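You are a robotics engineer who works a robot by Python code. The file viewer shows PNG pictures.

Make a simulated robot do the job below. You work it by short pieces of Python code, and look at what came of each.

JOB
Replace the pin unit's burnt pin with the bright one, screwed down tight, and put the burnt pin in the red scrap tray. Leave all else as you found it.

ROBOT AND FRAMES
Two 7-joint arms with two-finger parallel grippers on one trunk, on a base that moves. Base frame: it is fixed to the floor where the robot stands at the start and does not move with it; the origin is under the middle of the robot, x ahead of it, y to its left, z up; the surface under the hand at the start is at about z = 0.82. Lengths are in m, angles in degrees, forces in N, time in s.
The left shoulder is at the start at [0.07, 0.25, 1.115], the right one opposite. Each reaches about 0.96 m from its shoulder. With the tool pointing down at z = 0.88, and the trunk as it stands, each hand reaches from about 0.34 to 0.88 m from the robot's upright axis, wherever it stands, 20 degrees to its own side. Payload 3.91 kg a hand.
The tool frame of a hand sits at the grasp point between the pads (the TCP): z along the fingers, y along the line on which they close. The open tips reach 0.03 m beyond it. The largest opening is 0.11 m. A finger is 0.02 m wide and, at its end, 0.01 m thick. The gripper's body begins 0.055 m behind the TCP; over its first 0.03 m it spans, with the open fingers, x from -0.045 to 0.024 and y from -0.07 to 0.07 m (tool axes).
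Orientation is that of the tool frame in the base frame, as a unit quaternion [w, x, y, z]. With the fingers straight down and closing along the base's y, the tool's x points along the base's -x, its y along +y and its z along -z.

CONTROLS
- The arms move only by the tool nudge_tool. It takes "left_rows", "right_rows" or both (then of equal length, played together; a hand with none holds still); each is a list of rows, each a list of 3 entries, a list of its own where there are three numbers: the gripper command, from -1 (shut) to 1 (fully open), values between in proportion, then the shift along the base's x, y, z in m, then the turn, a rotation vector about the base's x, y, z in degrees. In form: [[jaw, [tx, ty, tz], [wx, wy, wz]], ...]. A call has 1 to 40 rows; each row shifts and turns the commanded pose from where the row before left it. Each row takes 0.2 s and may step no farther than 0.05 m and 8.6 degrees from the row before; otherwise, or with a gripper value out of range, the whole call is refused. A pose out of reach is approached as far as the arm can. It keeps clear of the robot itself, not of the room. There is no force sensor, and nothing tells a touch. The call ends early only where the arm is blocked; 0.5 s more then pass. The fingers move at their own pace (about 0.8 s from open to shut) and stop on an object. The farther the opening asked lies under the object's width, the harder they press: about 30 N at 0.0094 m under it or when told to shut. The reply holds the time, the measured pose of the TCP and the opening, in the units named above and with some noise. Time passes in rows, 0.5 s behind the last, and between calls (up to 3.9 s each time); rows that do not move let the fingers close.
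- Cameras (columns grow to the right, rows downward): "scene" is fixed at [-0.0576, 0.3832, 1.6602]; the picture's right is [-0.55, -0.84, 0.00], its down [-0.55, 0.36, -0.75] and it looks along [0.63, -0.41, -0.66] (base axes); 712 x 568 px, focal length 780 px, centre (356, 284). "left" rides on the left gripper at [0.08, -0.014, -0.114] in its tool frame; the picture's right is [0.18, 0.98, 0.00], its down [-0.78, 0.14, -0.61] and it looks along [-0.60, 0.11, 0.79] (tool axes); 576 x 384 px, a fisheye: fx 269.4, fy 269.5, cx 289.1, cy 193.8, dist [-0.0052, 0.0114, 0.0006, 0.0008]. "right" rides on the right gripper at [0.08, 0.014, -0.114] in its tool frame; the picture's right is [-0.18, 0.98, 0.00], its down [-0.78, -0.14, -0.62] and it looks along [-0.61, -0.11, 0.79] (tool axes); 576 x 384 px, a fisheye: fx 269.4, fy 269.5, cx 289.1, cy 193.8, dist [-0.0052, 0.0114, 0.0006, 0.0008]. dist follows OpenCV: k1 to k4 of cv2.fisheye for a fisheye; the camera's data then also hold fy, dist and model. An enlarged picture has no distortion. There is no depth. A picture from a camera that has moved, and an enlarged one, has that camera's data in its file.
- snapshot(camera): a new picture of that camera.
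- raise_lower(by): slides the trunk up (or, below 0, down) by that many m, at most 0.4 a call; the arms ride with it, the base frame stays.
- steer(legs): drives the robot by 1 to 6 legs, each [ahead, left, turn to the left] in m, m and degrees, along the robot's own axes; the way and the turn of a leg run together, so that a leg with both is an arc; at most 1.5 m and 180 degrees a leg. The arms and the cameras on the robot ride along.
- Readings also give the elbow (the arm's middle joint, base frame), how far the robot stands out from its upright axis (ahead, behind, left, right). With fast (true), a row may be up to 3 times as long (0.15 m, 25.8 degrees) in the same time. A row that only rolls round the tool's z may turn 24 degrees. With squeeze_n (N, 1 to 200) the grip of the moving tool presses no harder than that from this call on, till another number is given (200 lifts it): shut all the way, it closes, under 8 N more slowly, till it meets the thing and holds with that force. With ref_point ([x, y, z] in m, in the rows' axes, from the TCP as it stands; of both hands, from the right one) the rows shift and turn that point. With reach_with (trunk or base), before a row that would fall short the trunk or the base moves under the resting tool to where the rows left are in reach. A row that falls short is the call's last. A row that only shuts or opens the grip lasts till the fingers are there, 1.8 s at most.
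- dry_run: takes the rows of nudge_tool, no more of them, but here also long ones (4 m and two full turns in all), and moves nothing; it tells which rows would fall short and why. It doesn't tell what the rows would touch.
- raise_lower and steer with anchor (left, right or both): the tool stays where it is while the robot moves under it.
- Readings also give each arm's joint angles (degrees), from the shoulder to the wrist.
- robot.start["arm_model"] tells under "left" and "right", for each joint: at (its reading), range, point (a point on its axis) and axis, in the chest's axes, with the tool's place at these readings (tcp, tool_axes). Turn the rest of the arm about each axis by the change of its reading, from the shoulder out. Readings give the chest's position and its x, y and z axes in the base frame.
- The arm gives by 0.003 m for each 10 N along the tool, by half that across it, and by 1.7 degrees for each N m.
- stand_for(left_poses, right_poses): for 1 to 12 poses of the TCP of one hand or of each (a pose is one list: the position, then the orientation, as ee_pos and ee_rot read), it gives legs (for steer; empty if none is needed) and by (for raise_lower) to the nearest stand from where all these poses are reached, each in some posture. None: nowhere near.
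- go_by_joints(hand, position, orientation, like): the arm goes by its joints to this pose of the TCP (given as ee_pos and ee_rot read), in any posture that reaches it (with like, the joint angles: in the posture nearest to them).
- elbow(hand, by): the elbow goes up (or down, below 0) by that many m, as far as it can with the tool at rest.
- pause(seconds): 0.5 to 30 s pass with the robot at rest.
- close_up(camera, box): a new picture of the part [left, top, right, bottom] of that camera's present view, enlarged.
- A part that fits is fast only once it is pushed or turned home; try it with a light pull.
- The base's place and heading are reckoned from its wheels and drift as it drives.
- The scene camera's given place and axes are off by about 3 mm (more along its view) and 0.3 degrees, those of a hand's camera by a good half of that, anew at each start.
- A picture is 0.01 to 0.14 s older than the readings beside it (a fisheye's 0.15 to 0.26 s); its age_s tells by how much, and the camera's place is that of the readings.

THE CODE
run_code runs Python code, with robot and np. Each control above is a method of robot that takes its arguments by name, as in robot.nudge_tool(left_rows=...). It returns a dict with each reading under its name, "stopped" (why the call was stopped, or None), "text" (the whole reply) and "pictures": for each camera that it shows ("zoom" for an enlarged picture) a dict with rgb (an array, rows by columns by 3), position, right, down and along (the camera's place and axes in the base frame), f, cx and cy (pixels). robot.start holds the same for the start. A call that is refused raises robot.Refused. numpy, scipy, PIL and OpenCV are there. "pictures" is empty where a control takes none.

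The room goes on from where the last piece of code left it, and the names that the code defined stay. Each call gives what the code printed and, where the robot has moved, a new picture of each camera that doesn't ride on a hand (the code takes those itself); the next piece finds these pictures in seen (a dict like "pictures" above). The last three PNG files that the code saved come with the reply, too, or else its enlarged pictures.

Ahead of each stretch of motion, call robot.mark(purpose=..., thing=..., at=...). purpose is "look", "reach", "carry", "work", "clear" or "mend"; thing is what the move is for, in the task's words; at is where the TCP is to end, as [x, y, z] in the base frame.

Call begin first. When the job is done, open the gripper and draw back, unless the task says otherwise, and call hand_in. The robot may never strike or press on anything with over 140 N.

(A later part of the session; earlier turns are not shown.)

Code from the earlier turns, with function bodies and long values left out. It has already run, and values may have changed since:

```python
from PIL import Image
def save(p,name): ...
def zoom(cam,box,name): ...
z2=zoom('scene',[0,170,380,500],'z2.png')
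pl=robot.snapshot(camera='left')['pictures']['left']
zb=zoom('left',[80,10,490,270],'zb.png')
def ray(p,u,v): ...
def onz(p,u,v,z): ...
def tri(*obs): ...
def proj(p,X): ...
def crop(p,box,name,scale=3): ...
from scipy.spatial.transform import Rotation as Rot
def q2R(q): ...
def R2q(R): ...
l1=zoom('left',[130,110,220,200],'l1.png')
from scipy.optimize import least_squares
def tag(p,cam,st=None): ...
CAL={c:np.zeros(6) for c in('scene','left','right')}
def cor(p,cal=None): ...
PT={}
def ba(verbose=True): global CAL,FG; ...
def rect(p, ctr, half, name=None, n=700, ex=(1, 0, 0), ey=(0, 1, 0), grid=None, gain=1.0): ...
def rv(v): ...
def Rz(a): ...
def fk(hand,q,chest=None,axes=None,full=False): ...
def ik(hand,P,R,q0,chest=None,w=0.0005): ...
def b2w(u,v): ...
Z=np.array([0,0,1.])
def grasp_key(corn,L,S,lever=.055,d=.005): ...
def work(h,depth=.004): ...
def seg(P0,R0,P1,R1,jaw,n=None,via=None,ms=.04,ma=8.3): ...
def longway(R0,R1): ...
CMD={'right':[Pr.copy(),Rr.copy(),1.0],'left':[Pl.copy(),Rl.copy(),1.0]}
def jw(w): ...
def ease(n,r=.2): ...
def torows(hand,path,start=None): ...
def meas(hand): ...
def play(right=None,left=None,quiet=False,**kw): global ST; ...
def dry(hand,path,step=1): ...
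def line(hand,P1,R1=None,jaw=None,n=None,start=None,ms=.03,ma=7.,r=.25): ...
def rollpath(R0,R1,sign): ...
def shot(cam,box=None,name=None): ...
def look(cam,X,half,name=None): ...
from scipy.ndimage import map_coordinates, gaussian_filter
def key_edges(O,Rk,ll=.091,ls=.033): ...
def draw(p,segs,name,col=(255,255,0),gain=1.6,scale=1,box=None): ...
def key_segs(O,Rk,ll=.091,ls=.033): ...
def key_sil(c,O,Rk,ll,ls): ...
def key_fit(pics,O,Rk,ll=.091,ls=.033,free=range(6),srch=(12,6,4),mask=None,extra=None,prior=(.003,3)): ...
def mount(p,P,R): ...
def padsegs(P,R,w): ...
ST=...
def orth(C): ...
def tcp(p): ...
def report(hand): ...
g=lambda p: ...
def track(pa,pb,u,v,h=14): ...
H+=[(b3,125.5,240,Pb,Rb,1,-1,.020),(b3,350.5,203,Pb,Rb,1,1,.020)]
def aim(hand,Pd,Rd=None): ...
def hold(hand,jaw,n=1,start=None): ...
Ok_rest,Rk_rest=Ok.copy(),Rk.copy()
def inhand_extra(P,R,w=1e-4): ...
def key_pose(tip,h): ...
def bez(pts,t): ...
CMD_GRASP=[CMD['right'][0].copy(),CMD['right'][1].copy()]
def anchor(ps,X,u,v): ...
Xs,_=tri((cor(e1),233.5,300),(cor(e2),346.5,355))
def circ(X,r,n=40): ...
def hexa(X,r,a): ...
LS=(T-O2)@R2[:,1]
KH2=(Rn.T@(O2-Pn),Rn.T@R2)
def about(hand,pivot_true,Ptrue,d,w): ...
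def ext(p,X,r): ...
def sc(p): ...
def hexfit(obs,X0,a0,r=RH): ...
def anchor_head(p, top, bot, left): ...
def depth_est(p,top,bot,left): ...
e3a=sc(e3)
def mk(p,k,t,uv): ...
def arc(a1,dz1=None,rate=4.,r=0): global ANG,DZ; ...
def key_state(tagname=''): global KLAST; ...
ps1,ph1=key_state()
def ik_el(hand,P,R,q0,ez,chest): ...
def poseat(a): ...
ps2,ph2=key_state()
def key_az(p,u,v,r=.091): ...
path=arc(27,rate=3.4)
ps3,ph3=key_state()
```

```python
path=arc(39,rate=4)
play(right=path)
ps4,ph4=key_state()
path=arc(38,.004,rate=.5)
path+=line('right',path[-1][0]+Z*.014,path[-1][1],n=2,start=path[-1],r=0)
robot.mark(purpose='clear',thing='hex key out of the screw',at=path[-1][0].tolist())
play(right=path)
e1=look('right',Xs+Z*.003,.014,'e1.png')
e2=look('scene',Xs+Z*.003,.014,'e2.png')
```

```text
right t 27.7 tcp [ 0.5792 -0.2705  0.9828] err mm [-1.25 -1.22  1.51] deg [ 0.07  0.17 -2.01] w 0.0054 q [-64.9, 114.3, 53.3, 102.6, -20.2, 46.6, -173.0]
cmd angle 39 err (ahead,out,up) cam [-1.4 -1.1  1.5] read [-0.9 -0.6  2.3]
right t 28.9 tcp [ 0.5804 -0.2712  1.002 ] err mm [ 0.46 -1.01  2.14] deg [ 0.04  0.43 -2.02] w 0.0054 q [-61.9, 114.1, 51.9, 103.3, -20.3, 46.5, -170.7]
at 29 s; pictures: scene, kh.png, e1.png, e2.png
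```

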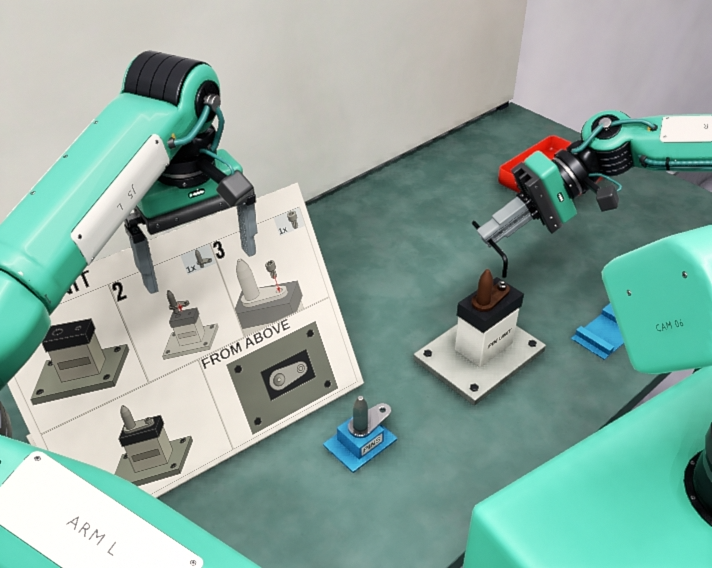

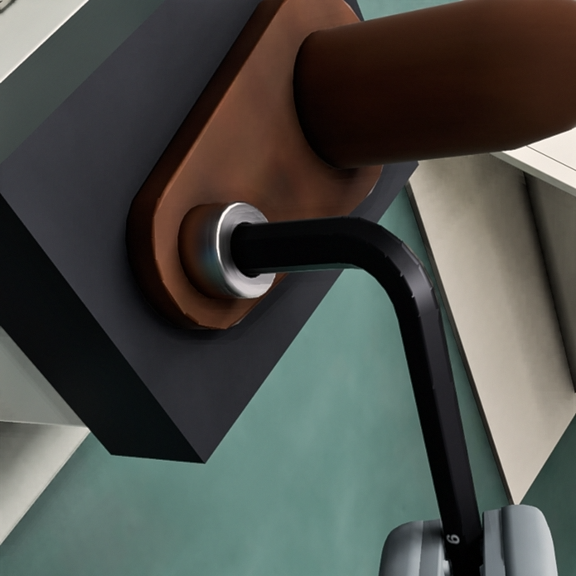

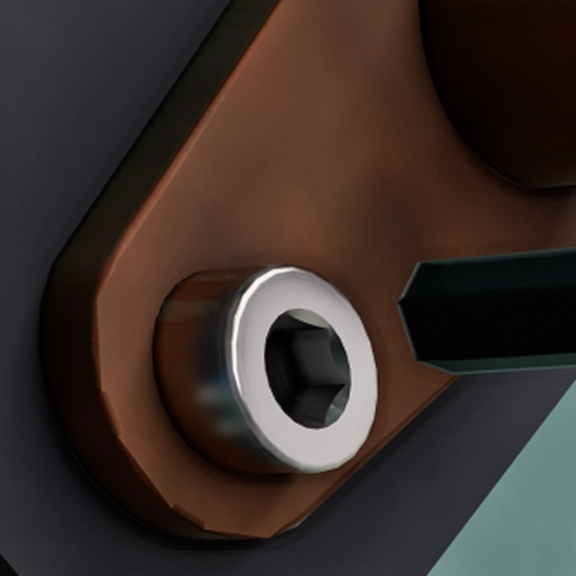

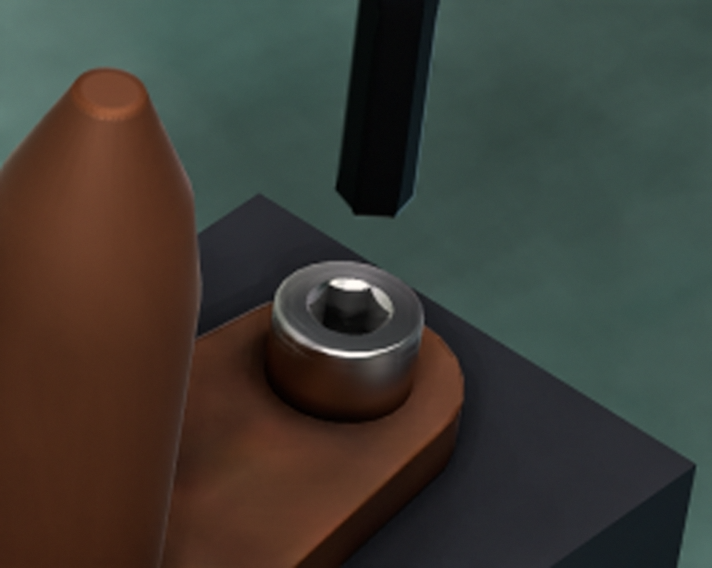

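```python
# finger profile of the left hand from the first picture
P_,R_=tcp(pl); c=cor(l1)
for u,v in((468,161),(385,152),(305,255),(235,260),(170,345),(0,520)):
    o,d=ray(c,u,v); o=R_.T@(o-P_); d=R_.T@d; X=o+d*(.01-o[0])/d[0]; print('thick',round((-X[1]-.0551)*1000,1),'from tip',round((.03-X[2])*1000,1))
print('board',onz(cor(sc(z2)),625,367,.82),tri((cor(z2),511,23),(cor(zb),67,405)))
# re-base my copy of the right command after the 2 degree shortfall
Pn,Rn=tcp(shot('right')); CMD['right'][1]=Rz(-1.9)@CMD['right'][1]; CMD['right'][0]=Pn-np.array([.0013,.0004,.0003])
P0,R0,_=CMD['right']; Pe=CMD_GRASP[0]+Z*.025; Re=CMD_GRASP[1]
f,a=rollpath(R0,Re,+1); print(a)
ts=ease(33,.15)
pathR=[(bez([P0,P0+[0,-.03,.04],Pe+[.06,0,.13],Pe+[.0,0,.10],Pe],t),f(t),-1) for t in ts]
print(max(np.linalg.norm(r[2]) for r in torows('right',pathR)))
for p,r,j in pathR[::3]+pathR[-1:]:
    O=p+r@KH2[0]; K=r@KH2[1]; print(p,'tip',O+K[:,1]*.033,'end',O+K[:,0]*.091,'cam',p+r@[.08,.014,-.114])
dry('right',pathR)
def down(az): return Rz(az-180)@np.diag([-1.,1,-1])
P0,R0,_=CMD['left']; Pe=Xs+Z*(.03+.028)
pathL=[(bez([P0,P0+[-.05,-.12,0],Pe+[0,0,.10],Pe+[0,0,.06],Pe],t),Rot.from_rotvec(Rot.from_matrix(down(145)@R0.T).as_rotvec()*t).as_matrix()@R0,1+(jw(.02)-1)*min(1,t*1.5)) for t in ease(24,.3)]
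for p,r,j in pathL[::2]: print(p)
dry('left',pathL)
print(ik('left',Pe,down(145),ST['left_joint angles']))
```

```text
thick 0.7 from tip 0.8
thick 9.4 from tip 2.0
thick 9.1 from tip 26.6
thick 14.5 from tip 29.5
thick 13.7 from tip 44.8
thick 14.8 from tip 69.0
board [ 0.5714 -0.0372  0.82  ] (array([ 0.7166, -0.0256,  1.0853]), [0.85, 0.85])
230.7261244650811
8.007061229563773
[ 0.579  -0.2731  1.0036] tip [ 0.5277 -0.2428  0.961 ] end [ 0.6183 -0.2599  0.9905] cam [ 0.4848 -0.3468  1.0764]
[ 0.5762 -0.2833  1.0119] tip [ 0.5229 -0.2441  0.9803] end [ 0.6134 -0.2768  0.9904] cam [ 0.4884 -0.3408  1.1045]
[ 0.5653 -0.3027  1.0185] tip [ 0.5178 -0.2492  1.0027] end [ 0.595  -0.3054  0.9868] cam [ 0.4965 -0.3389  1.1349]
[ 0.5484 -0.3248  1.0192] tip [ 0.5167 -0.2587  1.0164] end [ 0.566  -0.3339  0.9805] cam [ 0.5064 -0.3468  1.1509]
[ 0.5278 -0.3464  1.0148] tip [ 0.5194 -0.2737  1.0201] end [ 0.5315 -0.3574  0.9729] cam [ 0.5146 -0.3649  1.1529]
[ 0.5057 -0.3655  1.0057] tip [ 0.524 -0.295  1.014] end [ 0.4963 -0.3731  0.9639] cam [ 0.5169 -0.3916  1.1428]
[ 0.484  -0.3808  0.9923] tip [ 0.5275 -0.3222  0.999 ] end [ 0.4651 -0.3803  0.9531] cam [ 0.5098 -0.4234  1.1231]
[ 0.4646 -0.3917  0.9743] tip [ 0.5272 -0.3536  0.9761] end [ 0.4417 -0.38    0.9392] cam [ 0.4916 -0.4552  1.0961]
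[ 0.4489 -0.3981  0.9513] tip [ 0.5211 -0.3863  0.9465] end [ 0.4284 -0.3748  0.9208] cam [ 0.463  -0.4812  1.0631]
[ 0.4384 -0.4009  0.9224] tip [ 0.5089 -0.4166  0.9103] end [ 0.4264 -0.368   0.8966] cam [ 0.4275 -0.4962  1.0244]
[ 0.4345 -0.4014  0.8945] tip [ 0.4961 -0.4368  0.8766] end [ 0.4324 -0.364   0.8723] cam [ 0.3981 -0.4982  0.9888]
[ 0.4342 -0.4014  0.883 ] tip [ 0.491  -0.4431  0.8629] end [ 0.4363 -0.3633  0.8621] cam [ 0.3877 -0.4966  0.9745]
every row is in reach
[0.6128 0.1472 1.1184]
[0.6028 0.1183 1.1179]
[0.5896 0.0729 1.1162]
[0.5745 0.0106 1.1123]
[ 0.56   -0.0588  1.1054]
[ 0.5484 -0.1208  1.0959]
[ 0.5398 -0.171   1.0836]
[ 0.5339 -0.2073  1.0686]
[ 0.5306 -0.2296  1.0508]
[ 0.5292 -0.2391  1.0327]
[ 0.5288 -0.2417  1.0172]
[ 0.5288 -0.242   1.0052]
every row is in reach
(array([  98.9492,  -16.253 ,  -89.3981,   63.4217,  -81.4544,   92.1258, -135.12  ]), np.float64(5.29293924980999e-05))
at 29 s; pictures: scene
```

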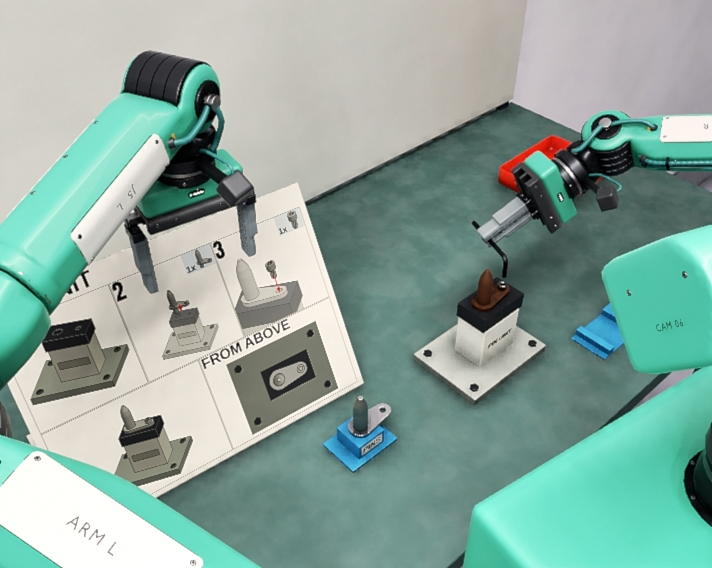

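```python
P0,R0,_=CMD['left']; Pe=Xs+Z*(.03+.022)
pathL=[(bez([P0,P0+[-.05,-.12,0],Pe+[0,0,.11],Pe+[0,0,.07],Pe],t),Rot.from_rotvec(Rot.from_matrix(down(122)@R0.T).as_rotvec()*t).as_matrix()@R0,1+(jw(.02)-1)*min(1,t*1.5)) for t in ease(25,.3)]
pathL=hold('left',1,8)+pathL; pathL+=hold('left',pathL[-1][2],2,pathL[-1])
robot.mark(purpose='reach',thing='screw (left hand), while the hex key goes back to its rest',at=Pe.tolist())
play(right=pathR,left=pathL)
g0=shot('left',None,'g0.png')
g1=look('left',Xs+Z*.008,.025,'g1.png')
g2=look('scene',Xs+Z*.02,.04,'g2.png')
```

```text
right t 36.6 tcp [ 0.4338 -0.3997  0.8826] err mm [-0.34  1.68 -0.4 ] deg [ 0.47 -0.08  0.16] w 0.0054 q [-19.3, 132.1, -19.3, 136.0, 28.5, -14.9, 0.9]
left t 36.6 tcp [ 0.5268 -0.2414  0.9949] err mm [-2.    0.63  0.05] deg [0.16 0.15 0.11] w 0.0198 q [98.0, -15.8, -88.5, 64.8, -82.8, 92.7, -157.0]
at 37 s; pictures: scene, g0.png, g1.png, g2.png
```

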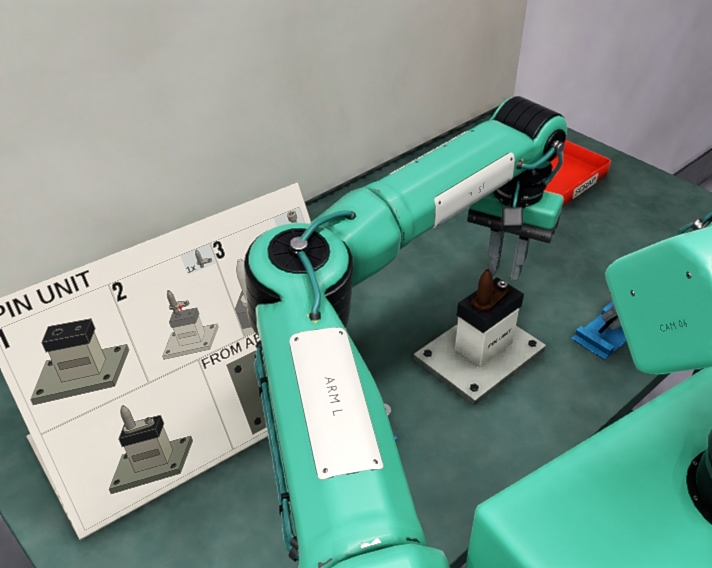

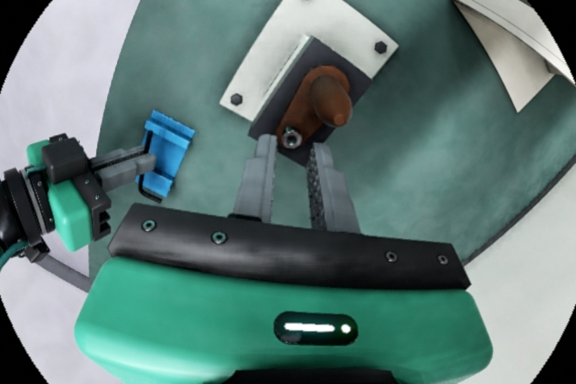

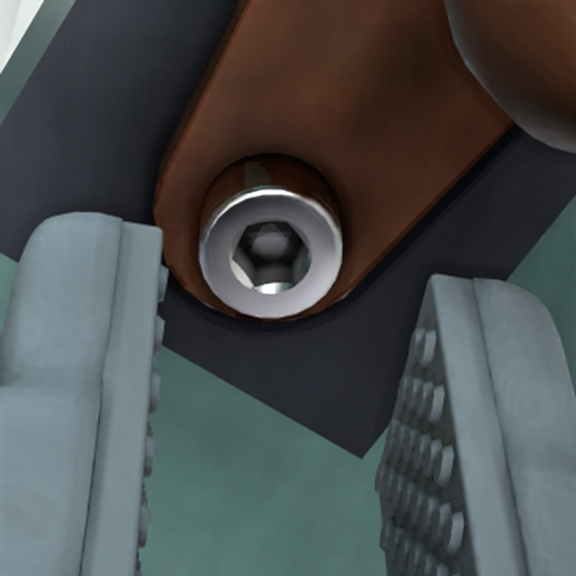

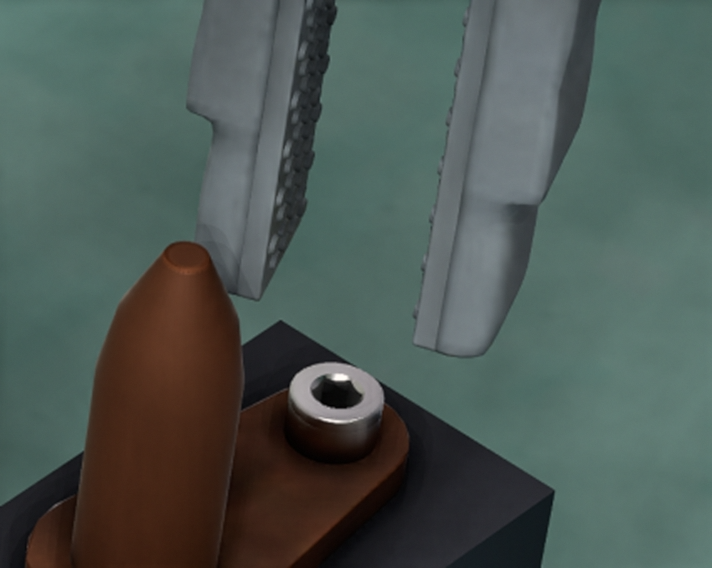

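```python
Pn,Rn=tcp(g1)
H+=[(g1,161,228,Pn,Rn,1,-1,.0198),(g1,432,276,Pn,Rn,1,1,.0198)]
CAL_OLD={k:v.copy() for k,v in CAL.items()}
# left camera in its tool frame from the pad corners only
def fit_mount(hand):
    obs=[h for h in H if h[0]['cam']==hand]
    def res(x):
        cal={hand:x[:6]}; out=[x[:3]/.002,x[3:6]/np.radians(.2),(x[6:]-[-.0004,.0008,0])/[.0002,.0002,.0003]]
        for p,u,v,P,R,sx,sy,w in obs:
            X=P+R@np.array([sx*(.01+x[6]),sy*(w/2+x[7]),.03+x[8]]); c=cor(p,cal)
            out.append((proj(c,X)-[u,v])*np.linalg.norm(X-c['position'])/c['f']/.00015)
        return np.concatenate(out)
    s=least_squares(res,np.r_[CAL[hand],-.0004,.0008,0],x_scale=1e-3,loss='soft_l1'); print(s.x[:3]*1000,np.degrees(s.x[3:6]),s.x[6:]*1000,(s.fun[9:]*.15).round(2)); return s.x[:6]
print(CAL['left']); CAL['left']=fit_mount('left')
def in_tool(p,u,v,z):
    P,R=tcp(p); return R.T@(onz(cor(p),u,v,z)-P)*1000
print('hand cam',in_tool(g1,270.5,256,Xs[2]),in_tool(g1,270.5,256,Xs[2]+.001))
def joint_hand(ph,uv,ps,pads,w,Xw,sig=.0012):
    P,R=tcp(ph); ch_=cor(ph); cs=cor(sc(ps))
    def res(d):
        d=d/1000; out=[d/sig]
        out.append((proj(ch_,Xw-d)-uv)*np.linalg.norm(Xw-ch_['position'])/ch_['f']/1e-4)
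        for sx,sy,u,v in pads:
            X=P+d+R@np.array([sx*.0096,sy*(w/2+.0008),.03]); out.append((proj(cs,X)-[u,v])*np.linalg.norm(X-cs['position'])/cs['f']/2e-4)
        return np.concatenate(out)
    s=least_squares(res,np.zeros(3)); print('hand offset',s.x,'res',s.fun.round(1)); return P+s.x/1000,R
Pt,Rt=joint_hand(g1,[270.5,256],g2,[(1,1,259,299),(1,-1,414,345)],.0198,Xs+Z*.0001)
print('screw in tool',Rt.T@(Xs-Pt)*1000,'world',(Xs-Pt)*1000)
draw(sc(g2),padsegs(Pt,Rt,.0198)+[circ(Xs,.0037)],'a.png')
```

```text
[-0.0026 -0.0003  0.0022  0.0002  0.0001 -0.0014]
[-2.0938 -0.1738  1.4482] [ 0.0269 -0.1434 -0.2128] [-0.375   1.0865 -0.0233] [ 0.07 -0.02 -0.14  0.04  0.03 -0.01 -0.05 -0.07  0.07  0.13 -0.01 -0.04]
hand cam [-1.8643  0.0384 52.0401] [-1.3752 -0.0583 51.042 ]
hand offset [ 1.2876  0.274  -0.9305] res [ 1.1  0.2 -0.8  2.3  0.2 -0.8  0.5 -3.4 -1.7]
screw in tool [-1.3416  0.1618 51.1115] world [  0.7173  -0.9047 -51.1163]
at 37 s; pictures: a.png
```

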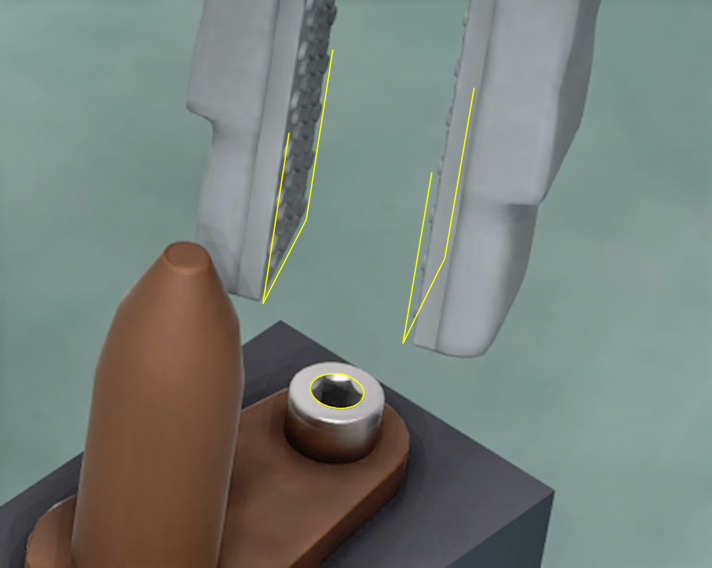

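```python
d=Xs-(Pt+Rt@[0,0,.0240]); print(d*1000)
Pc=CMD['left'][0]+d; Rc=rv([-.12,-.12,0])@CMD['left'][1]
robot.mark(purpose='reach',thing='screw',at=Pc.tolist())
path=line('left',Pc,Rc,jw(.018),n=5); path+=hold('left',jw(.018),1,path[-1])
play(left=path)
g1=look('left',Xs+Z*.004,.022,'g1.png')
g2=look('scene',Xs+Z*.005,.03,'g2.png')
```

```text
[  0.7797  -0.9731 -27.1165]
left t 38.0 tcp [ 0.5286 -0.243   0.9695] err mm [-0.96 -0.03  1.78] deg [0.31 0.11 0.13] w 0.0185 q [96.0, -15.7, -90.2, 65.4, -84.2, 90.7, -156.7]
at 38 s; pictures: scene, g1.png, g2.png
```

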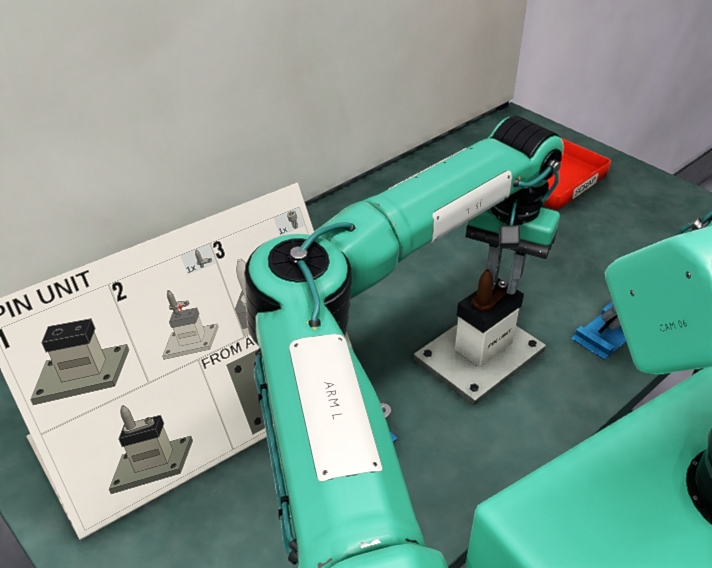

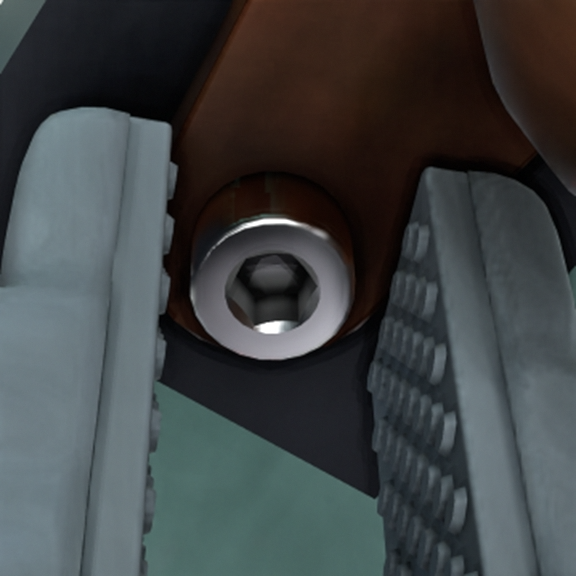

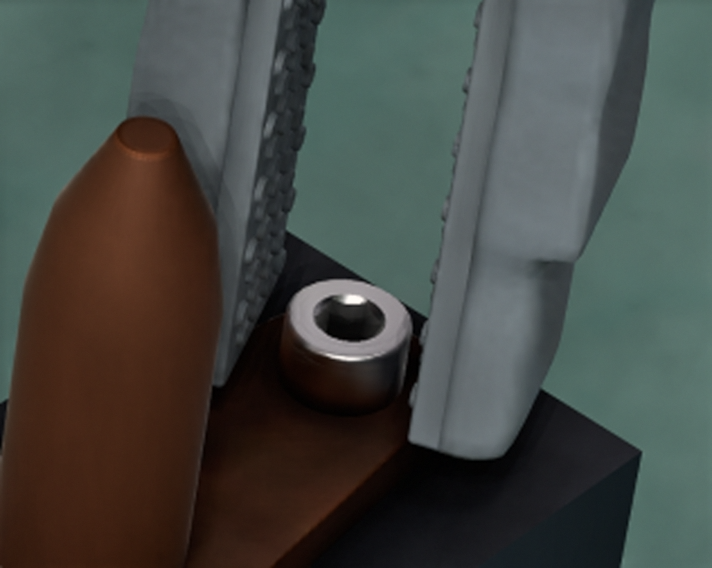

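```python
def joint_hand(ph,uv,ps,pads,w,Xw,sig=.0015):
    P,R=tcp(ph); ch_=cor(ph); cs=cor(sc(ps))
    def res(d):
        d=d/1000; out=[d/sig]
        out.append((proj(ch_,Xw-d)-uv)*np.linalg.norm(Xw-ch_['position'])/ch_['f']/1e-4)
        for sx,sy,u,v in pads:
            X=P+d+R@np.array([sx*.0096,sy*(w/2+.0011),.03]); out.append((proj(cs,X)-[u,v])*np.linalg.norm(X-cs['position'])/cs['f']/2e-4)
        return np.concatenate(out)
    s=least_squares(res,np.zeros(3)); print('hand offset',s.x,'res',s.fun.round(1)); return P+s.x/1000,R
Pt,Rt=joint_hand(g1,[272.5,291],g2,[(1,1,223,385),(1,-1,409,441)],.0185,Xs+Z*.0001)
print('screw in tool',Rt.T@(Xs-Pt)*1000,'world',(Xs-Pt)*1000)
print('hand cam',in_tool(g1,272.5,291,Xs[2]))
```

```text
hand offset [ 0.1393  1.1531 -2.0035] res [ 0.1  0.8 -1.3  1.6  0.  -3.4 -0.5  0.4 -0.3]
screw in tool [-0.2151 -0.0958 24.6633] world [  0.0363  -0.1517 -24.664 ]
hand cam [-1.4488 -0.0115 26.6636]
at 38 s; pictures: none, as the robot has not moved
```

```python
def spin(start,total,jaw,mx=23.):
    P,R,_=start; n=int(np.ceil(abs(total)/mx))+1
    w=np.ones(n); w[0]=w[-1]=.5; a=np.cumsum(w)/w.sum()*total
    return [(P,R@Rz(-x),jaw) for x in a]   # total > 0: anticlockwise seen from above
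robot.mark(purpose='work',thing='screw: spin it out by its head',at=CMD['left'][0].tolist())
path=line('left',CMD['left'][0]-Z*.0005,n=1)
path+=hold('left',-1,1,path[-1])
play(left=path)
h0=look('left',Xs+Z*.004,.022,'h0.png')
path=spin(CMD['left'],315,-1)
play(left=path)
h1=look('left',Xs+Z*.004,.022,'h1.png')
h2=look('scene',Xs+Z*.005,.03,'h2.png')
```

```text
left t 38.7 tcp [ 0.5282 -0.2415  0.9687] err mm [-1.33  1.47  1.5 ] deg [ 0.06 -0.26  0.11] w 0.0117 q [96.0, -15.7, -90.3, 65.6, -84.5, 90.4, -156.5]
left t 42.1 tcp [ 0.5284 -0.242   0.9691] err mm [-1.14  1.03  1.83] deg [-0.22 -0.17  0.  ] w 0.0117 q [108.6, -17.2, -106.7, 65.8, -64.6, 77.5, 154.7]
at 42 s; pictures: scene, h0.png, h1.png, h2.png
```

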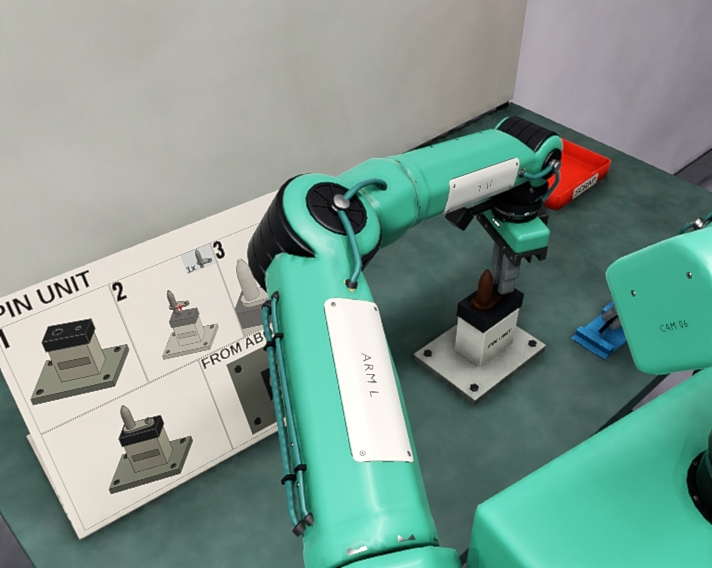

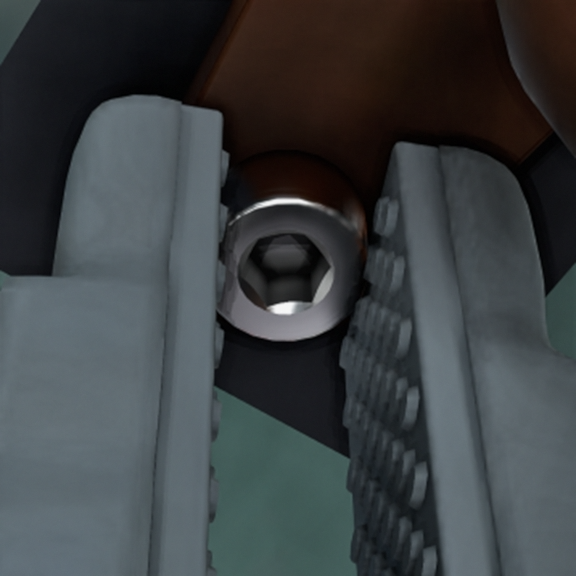

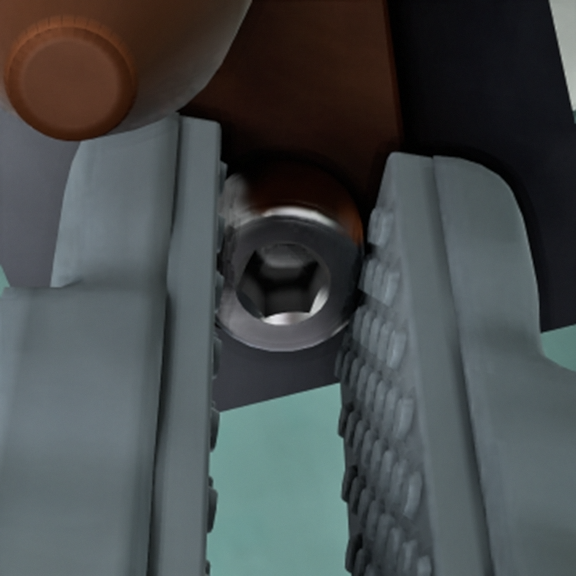

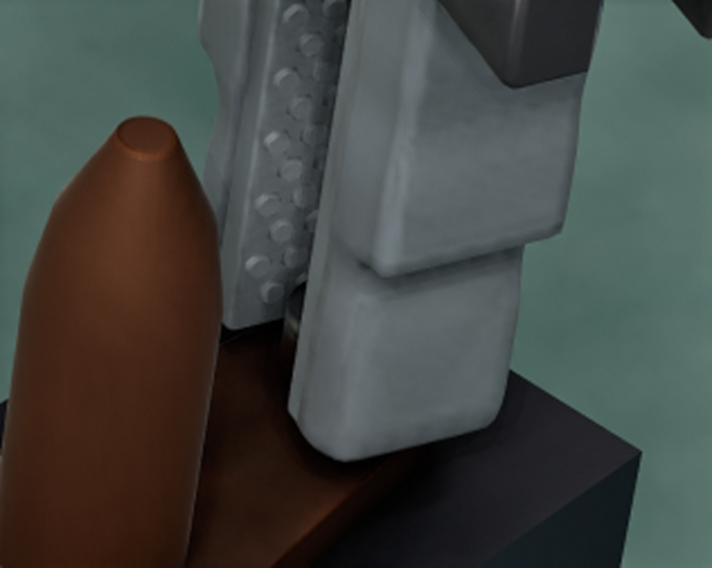

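```python
print(ST['left_elbow'])
k1=look('right',Ok_rest+Rk_rest[:,0]*.04+Rk_rest[:,1]*.01,.06,'k1.png')
k3=shot('scene',[575,290,635,355],'k3.png')
for k in('rib5','rib6','rib7','rib8'): print(k,proj(cor(k1),PT[k]))
Pn,Rn=tcp(k1); O=Pn+Rn@KH2[0]; K=Rn@KH2[1]
draw(sc(k3),key_segs(O,K,ls=LS)+key_segs(Ok_rest,Rk_rest,ls=LS),'a.png')
print((O-Ok_rest)*1000,K)
```

```text
[0.4297, 0.1102, 1.23]
rib5 [190.487  216.2002]
rib6 [164.2882  55.4395]
rib7 [438.374   41.3066]
rib8 [430.5545 232.5372]
[-2.6906  2.3954 28.039 ] [[-0.2529  0.9675  0.0015]
 [ 0.9675  0.2529 -0.0016]
 [-0.0019  0.0011 -1.    ]]
at 42 s; pictures: k1.png, k3.png, a.png
```

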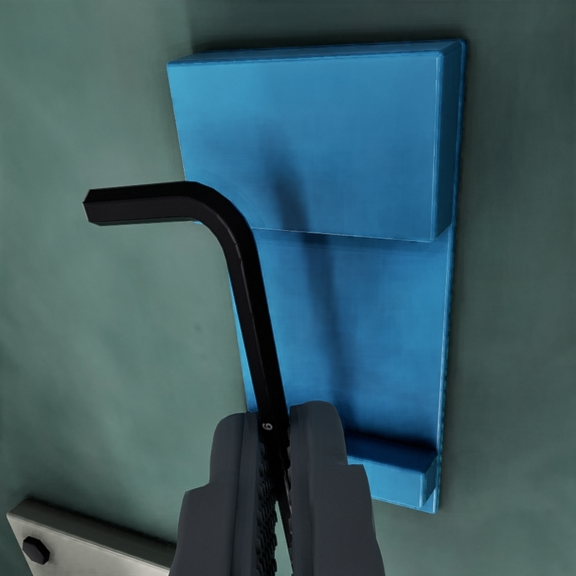

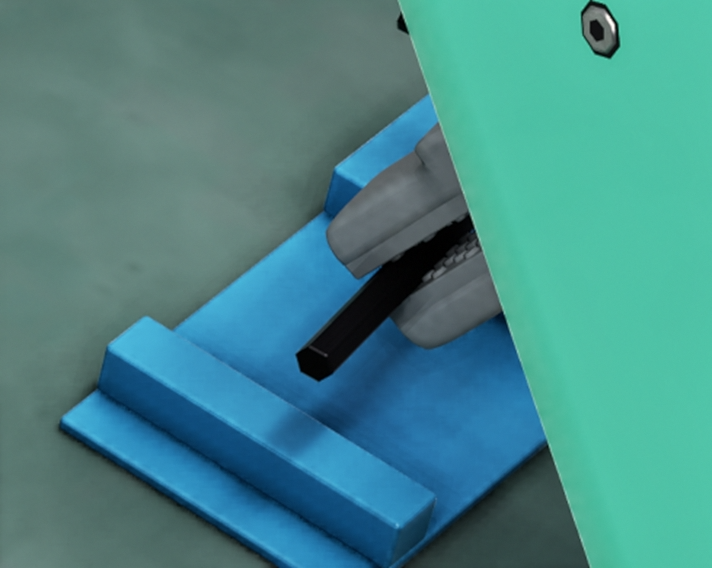

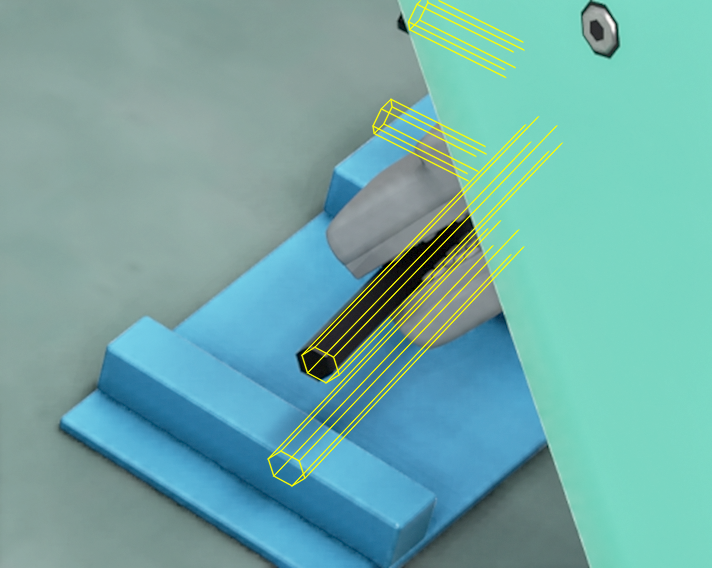

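```python
Pc=CMD['right'][0]+np.array([.002,-.0008,-.0268]); Rc=CMD['right'][1]
pathR=line('right',Pc,n=6); pathR+=hold('right',-1,1,pathR[-1])+hold('right',jw(.012),3,pathR[-1])
pathR+=line('right',Pc-Rc[:,2]*.035+Z*.01,Rc,jw(.012),n=6,start=pathR[-1])
KEYDOWN=[Pc.copy(),Rc.copy()]
JO=jw(.018)
pathL=hold('left',JO,3); pathL+=line('left',CMD['left'][0]+Z*.001,jaw=JO,n=1); pathL+=spin(pathL[-1],-315,JO)
robot.mark(purpose='carry',thing='hex key onto its rest, while the left hand rolls back on the screw',at=Pc.tolist())
play(right=pathR,left=pathL)
k1=look('right',Ok_rest+Rk_rest[:,0]*.04+Rk_rest[:,1]*.01,.06,'k1.png')
g1=look('left',Xs+Z*.004,.022,'g1.png')
g2=look('scene',Xs+Z*.005,.03,'g2.png')
```

```text
right t 46.2 tcp [ 0.4192 -0.4057  0.8977] err mm [-0.01  1.03  1.31] deg [ 0.34 -0.23 -0.41] w 0.0121 q [-13.6, 133.1, -24.1, 138.3, 31.0, -13.8, -2.1]
left t 46.2 tcp [ 0.5279 -0.2404  0.9686] err mm [-1.7   2.61  0.37] deg [-0.03 -0.13 -0.28] w 0.018 q [95.9, -15.4, -90.0, 65.9, -84.5, 90.5, -156.9]
at 46 s; pictures: scene, k1.png, g1.png, g2.png
```

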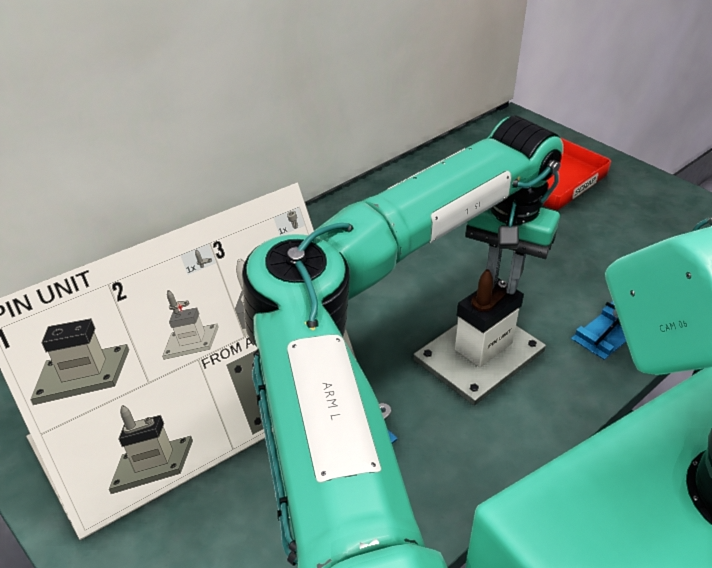

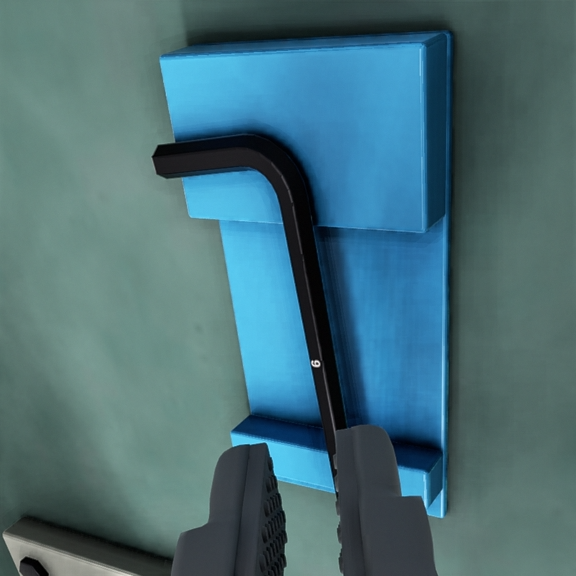

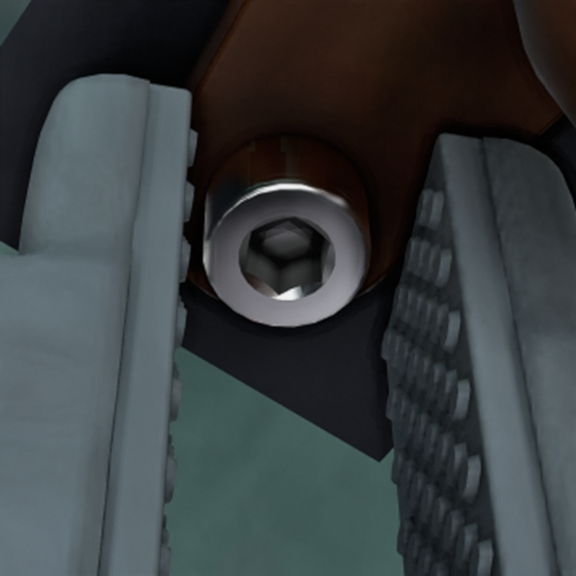

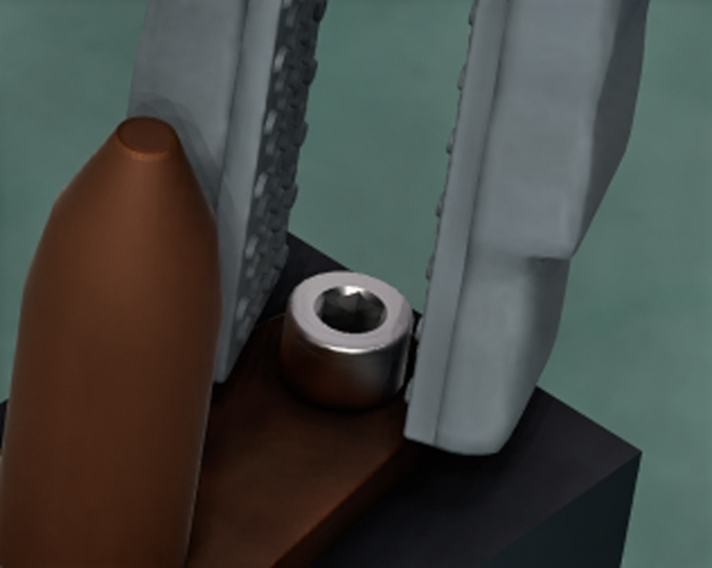

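```python
def head_h(name=None):
    p=sc(look('scene',Xs+Z*.005,.03,name)); c=cor(p); G=g(p).astype(float)
    # bright top ring of the head: score along the screw's axis
    best=[]
    t=np.linspace(0,2*np.pi,60,endpoint=False); U=np.stack([np.cos(t),np.sin(t),0*t],1)
    hs=np.arange(-.001,.016,.0001)
    for h in hs:
        f_=lambda r:map_coordinates(G,proj(c,Xs+Z*h+U*r).T[::-1],order=1).mean()
        best.append(f_(.0043)+f_(.0052)+f_(.0059)-1.5*f_(.0028)-1.5*f_(.0073))
    return round(hs[int(np.argmax(best))]*1000,1),p
print('h',head_h()[0])
def stroke_out(lift=0.):
    c=CMD['left']; path=hold('left',-1,1)
    if lift: path+=line('left',c[0]+Z*lift,jaw=-1,n=1)
    return path+spin(path[-1],315,-1)
def back(dz,start=None,total=-315):
    c=start or CMD['left']; path=hold('left',JO,1,c); path+=line('left',c[0]+Z*dz,jaw=JO,n=1,start=path[-1])
    return path+spin(path[-1],total,JO)
robot.mark(purpose='work',thing='screw: spin it out by its head',at=(CMD['left'][0]+Z*.003).tolist())
for i in range(3):
    p=stroke_out(); p+=back(.0011,p[-1]); r=play(left=p)
    if r['stopped']: break
    h,g2=head_h('g2.png'); print('head up',h)
    if abs(h-1.1*(i+2)-.1)>.5: break
g1=look('left',Xs+Z*.006,.022,'g1.png')
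```

```text
h 0.6
left t 53.7 tcp [ 0.5272 -0.2425  0.9701] err mm [-2.39  0.53  0.82] deg [ 0.15  0.15 -0.21] w 0.0187 q [96.0, -15.6, -89.9, 65.4, -84.3, 90.9, -157.1]
head up 1.7
at 54 s; pictures: scene, g2.png, g1.png
```

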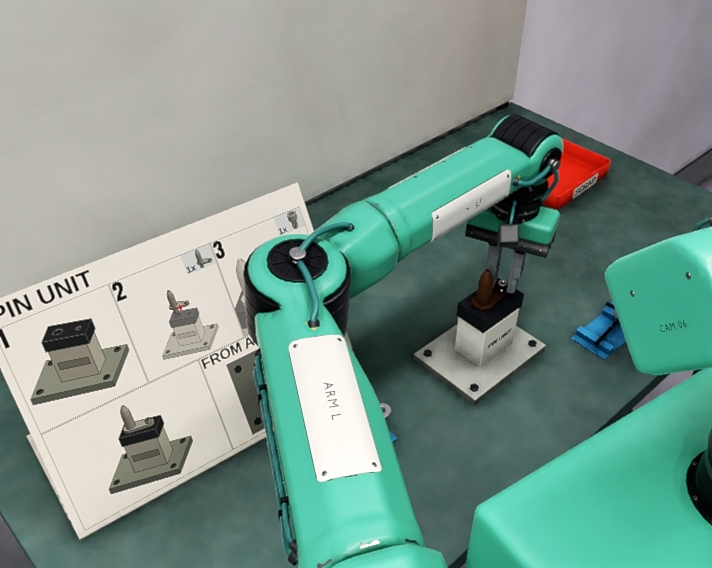

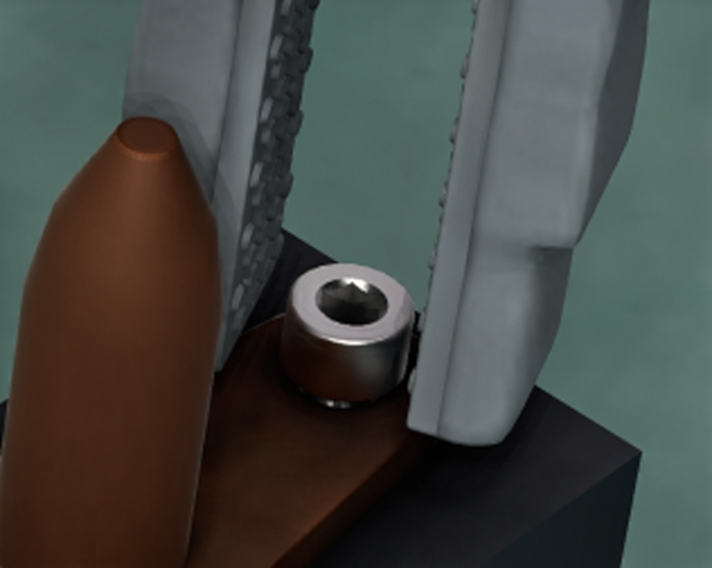

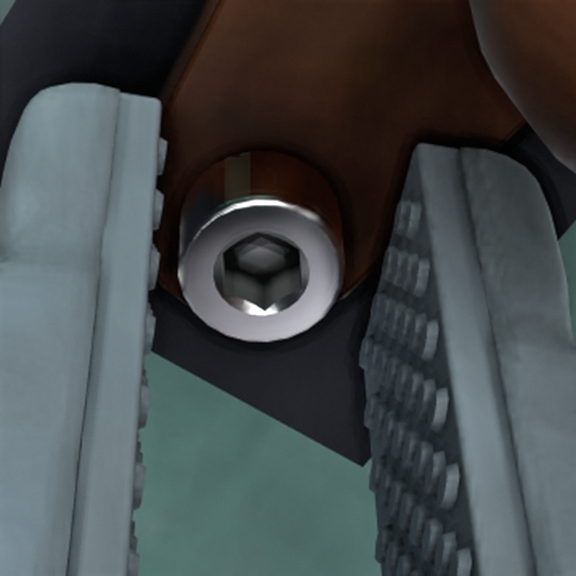

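```python
sp=dict(seen['scene']); sp['cam']='scene'
B0=np.array([.5714,-.0372,.82]); B1=np.array([.7166,-.0256,1.0853]); B2=onz(cor(sc(sp)),80,538,.82); print(B2)
ey=(B1-B0)/np.linalg.norm(B1-B0); ex=(B0-B2); ex-=ey*(ex@ey); ex/=np.linalg.norm(ex); nb=np.cross(ex,ey)
def onboard(p,u,v):
    o,d=ray(cor(p),u,v); return o+d*((B0-o)@nb)/(d@nb)
ims=[rect(p,onboard(p,u,v),.022,None,n=400,ex=ex,ey=ey) for p,u,v in((z2,466,172),(z2,504,86),(l1,295,225),(zb,112,362))]
Image.fromarray(np.vstack([np.hstack(ims[:2]),np.hstack(ims[2:])])).save('a.png')
zi=shot('scene',[278,203,306,232],'zi.png')
rect(zi,onboard(z2,504,86),.022,'b.png',n=600,ex=ex,ey=ey)
```

```text
[0.5493 0.3813 0.82  ]
at 54 s; pictures: a.png, zi.png, b.png
```

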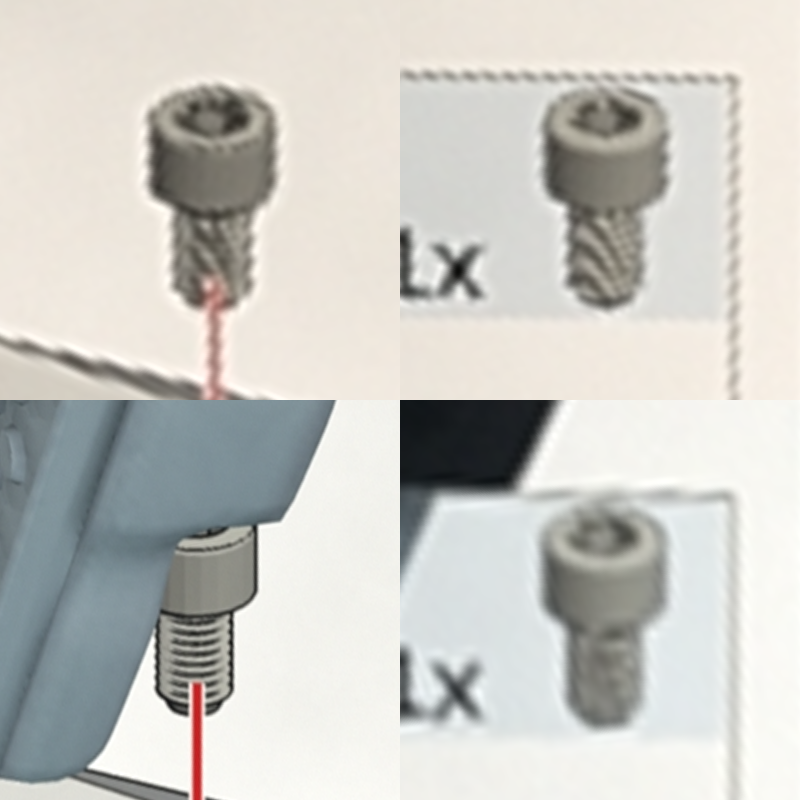

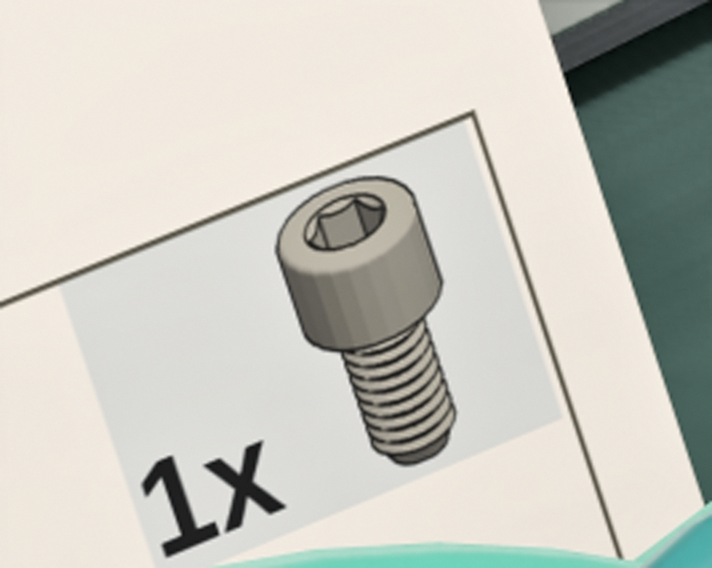

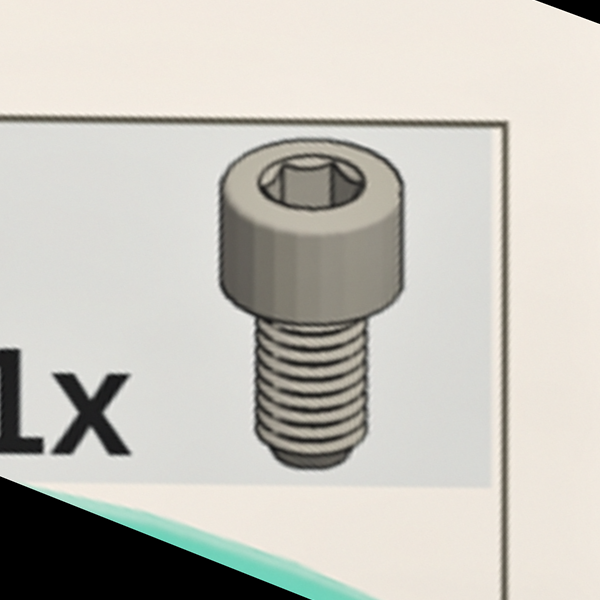

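```python
HH=[1.2,2.3]
robot.mark(purpose='work',thing='screw: spin it out by its head',at=(CMD['left'][0]+Z*.0044).tolist())
for i in range(4):
    p=stroke_out(); p+=back(.0011,p[-1]); r=play(left=p)
    if r['stopped']: break
    h,g2=head_h('g2.png'); h+=.6; print('head up',h); HH.append(h)
    if abs(HH[-1]-HH[-2]-1.1)>.4: break
g1=look('left',Xs+Z*.009,.022,'g1.png')
```

```text
left t 61.2 tcp [ 0.5289 -0.2413  0.9722] err mm [-0.66  1.67  1.81] deg [ 0.18  0.01 -0.36] w 0.0179 q [96.1, -15.6, -89.5, 65.4, -84.4, 91.3, -157.1]
head up 3.3000000000000003
left t 68.9 tcp [ 0.528  -0.2409  0.973 ] err mm [-1.61  2.06  1.47] deg [-0.2   0.06 -0.3 ] w 0.018 q [96.0, -15.4, -89.3, 65.6, -84.6, 91.2, -157.1]
head up 4.3999999999999995
left t 76.6 tcp [ 0.5287 -0.2407  0.9736] err mm [-0.87  2.3   1.  ] deg [ 0.15 -0.04 -0.46] w 0.018 q [95.9, -15.6, -89.4, 65.4, -84.7, 91.3, -157.2]
head up 4.8999999999999995
at 77 s; pictures: scene, g2.png, g1.png
```

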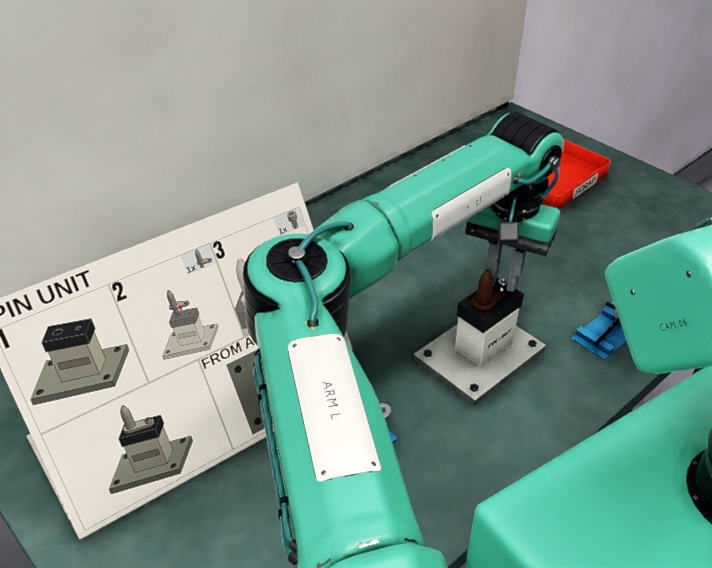

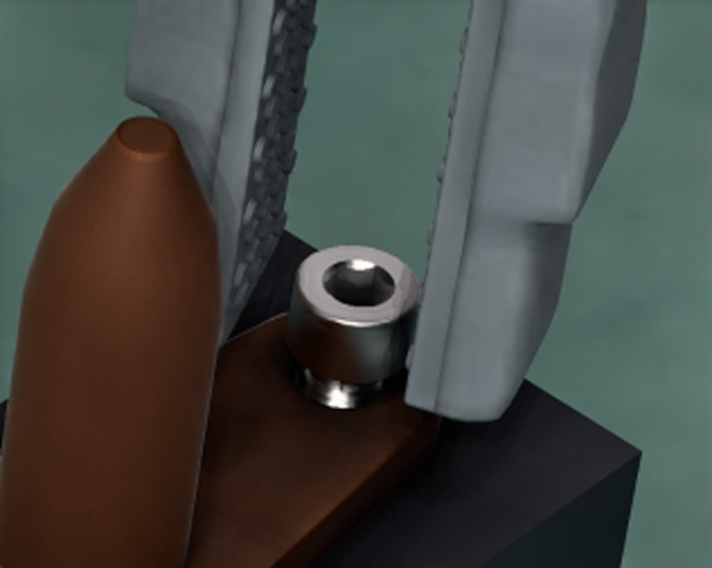

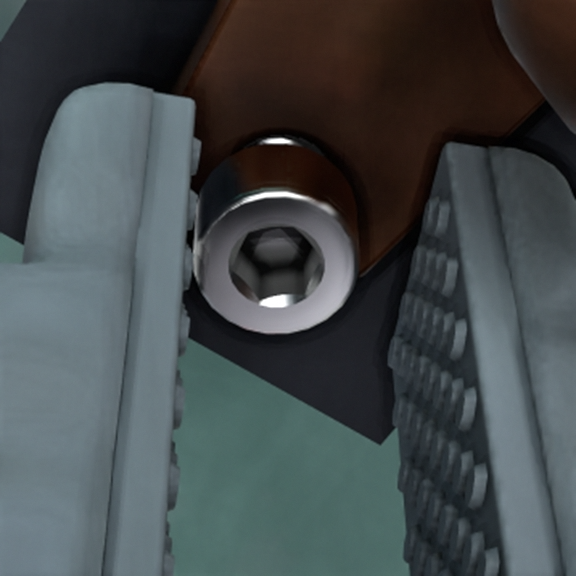

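```python
path=line('left',CMD['left'][0]-Z*.0007,n=1); path+=hold('left',-1,1,path[-1])
play(left=path)
SCREW_FREE_CMD=[CMD['left'][0].copy(),CMD['left'][1].copy()]
g1_grip=look('left',Xs+Z*.009,.022,'g1.png'); h,g2_grip=head_h('g2.png'); print(h+.6)
robot.mark(purpose='carry',thing='screw out of its hole',at=(CMD['left'][0]+Z*.004).tolist())
play(left=line('left',CMD['left'][0]+Z*.004,n=3,r=0))
h,g3=head_h('g3.png'); print(h+.6)
```

```text
left t 77.5 tcp [ 0.5288 -0.2408  0.9734] err mm [-0.81  2.15  1.49] deg [ 0.14 -0.03 -0.38] w 0.0119 q [95.9, -15.6, -89.4, 65.4, -84.7, 91.3, -157.2]
4.8
left t 78.6 tcp [ 0.5289 -0.2416  0.9765] err mm [-0.63  1.43  0.55] deg [ 0.23  0.13 -0.39] w 0.0106 q [96.1, -15.7, -89.2, 65.1, -84.5, 91.6, -157.3]
6.8999999999999995
at 79 s; pictures: scene, g1.png, g2.png, g3.png
```

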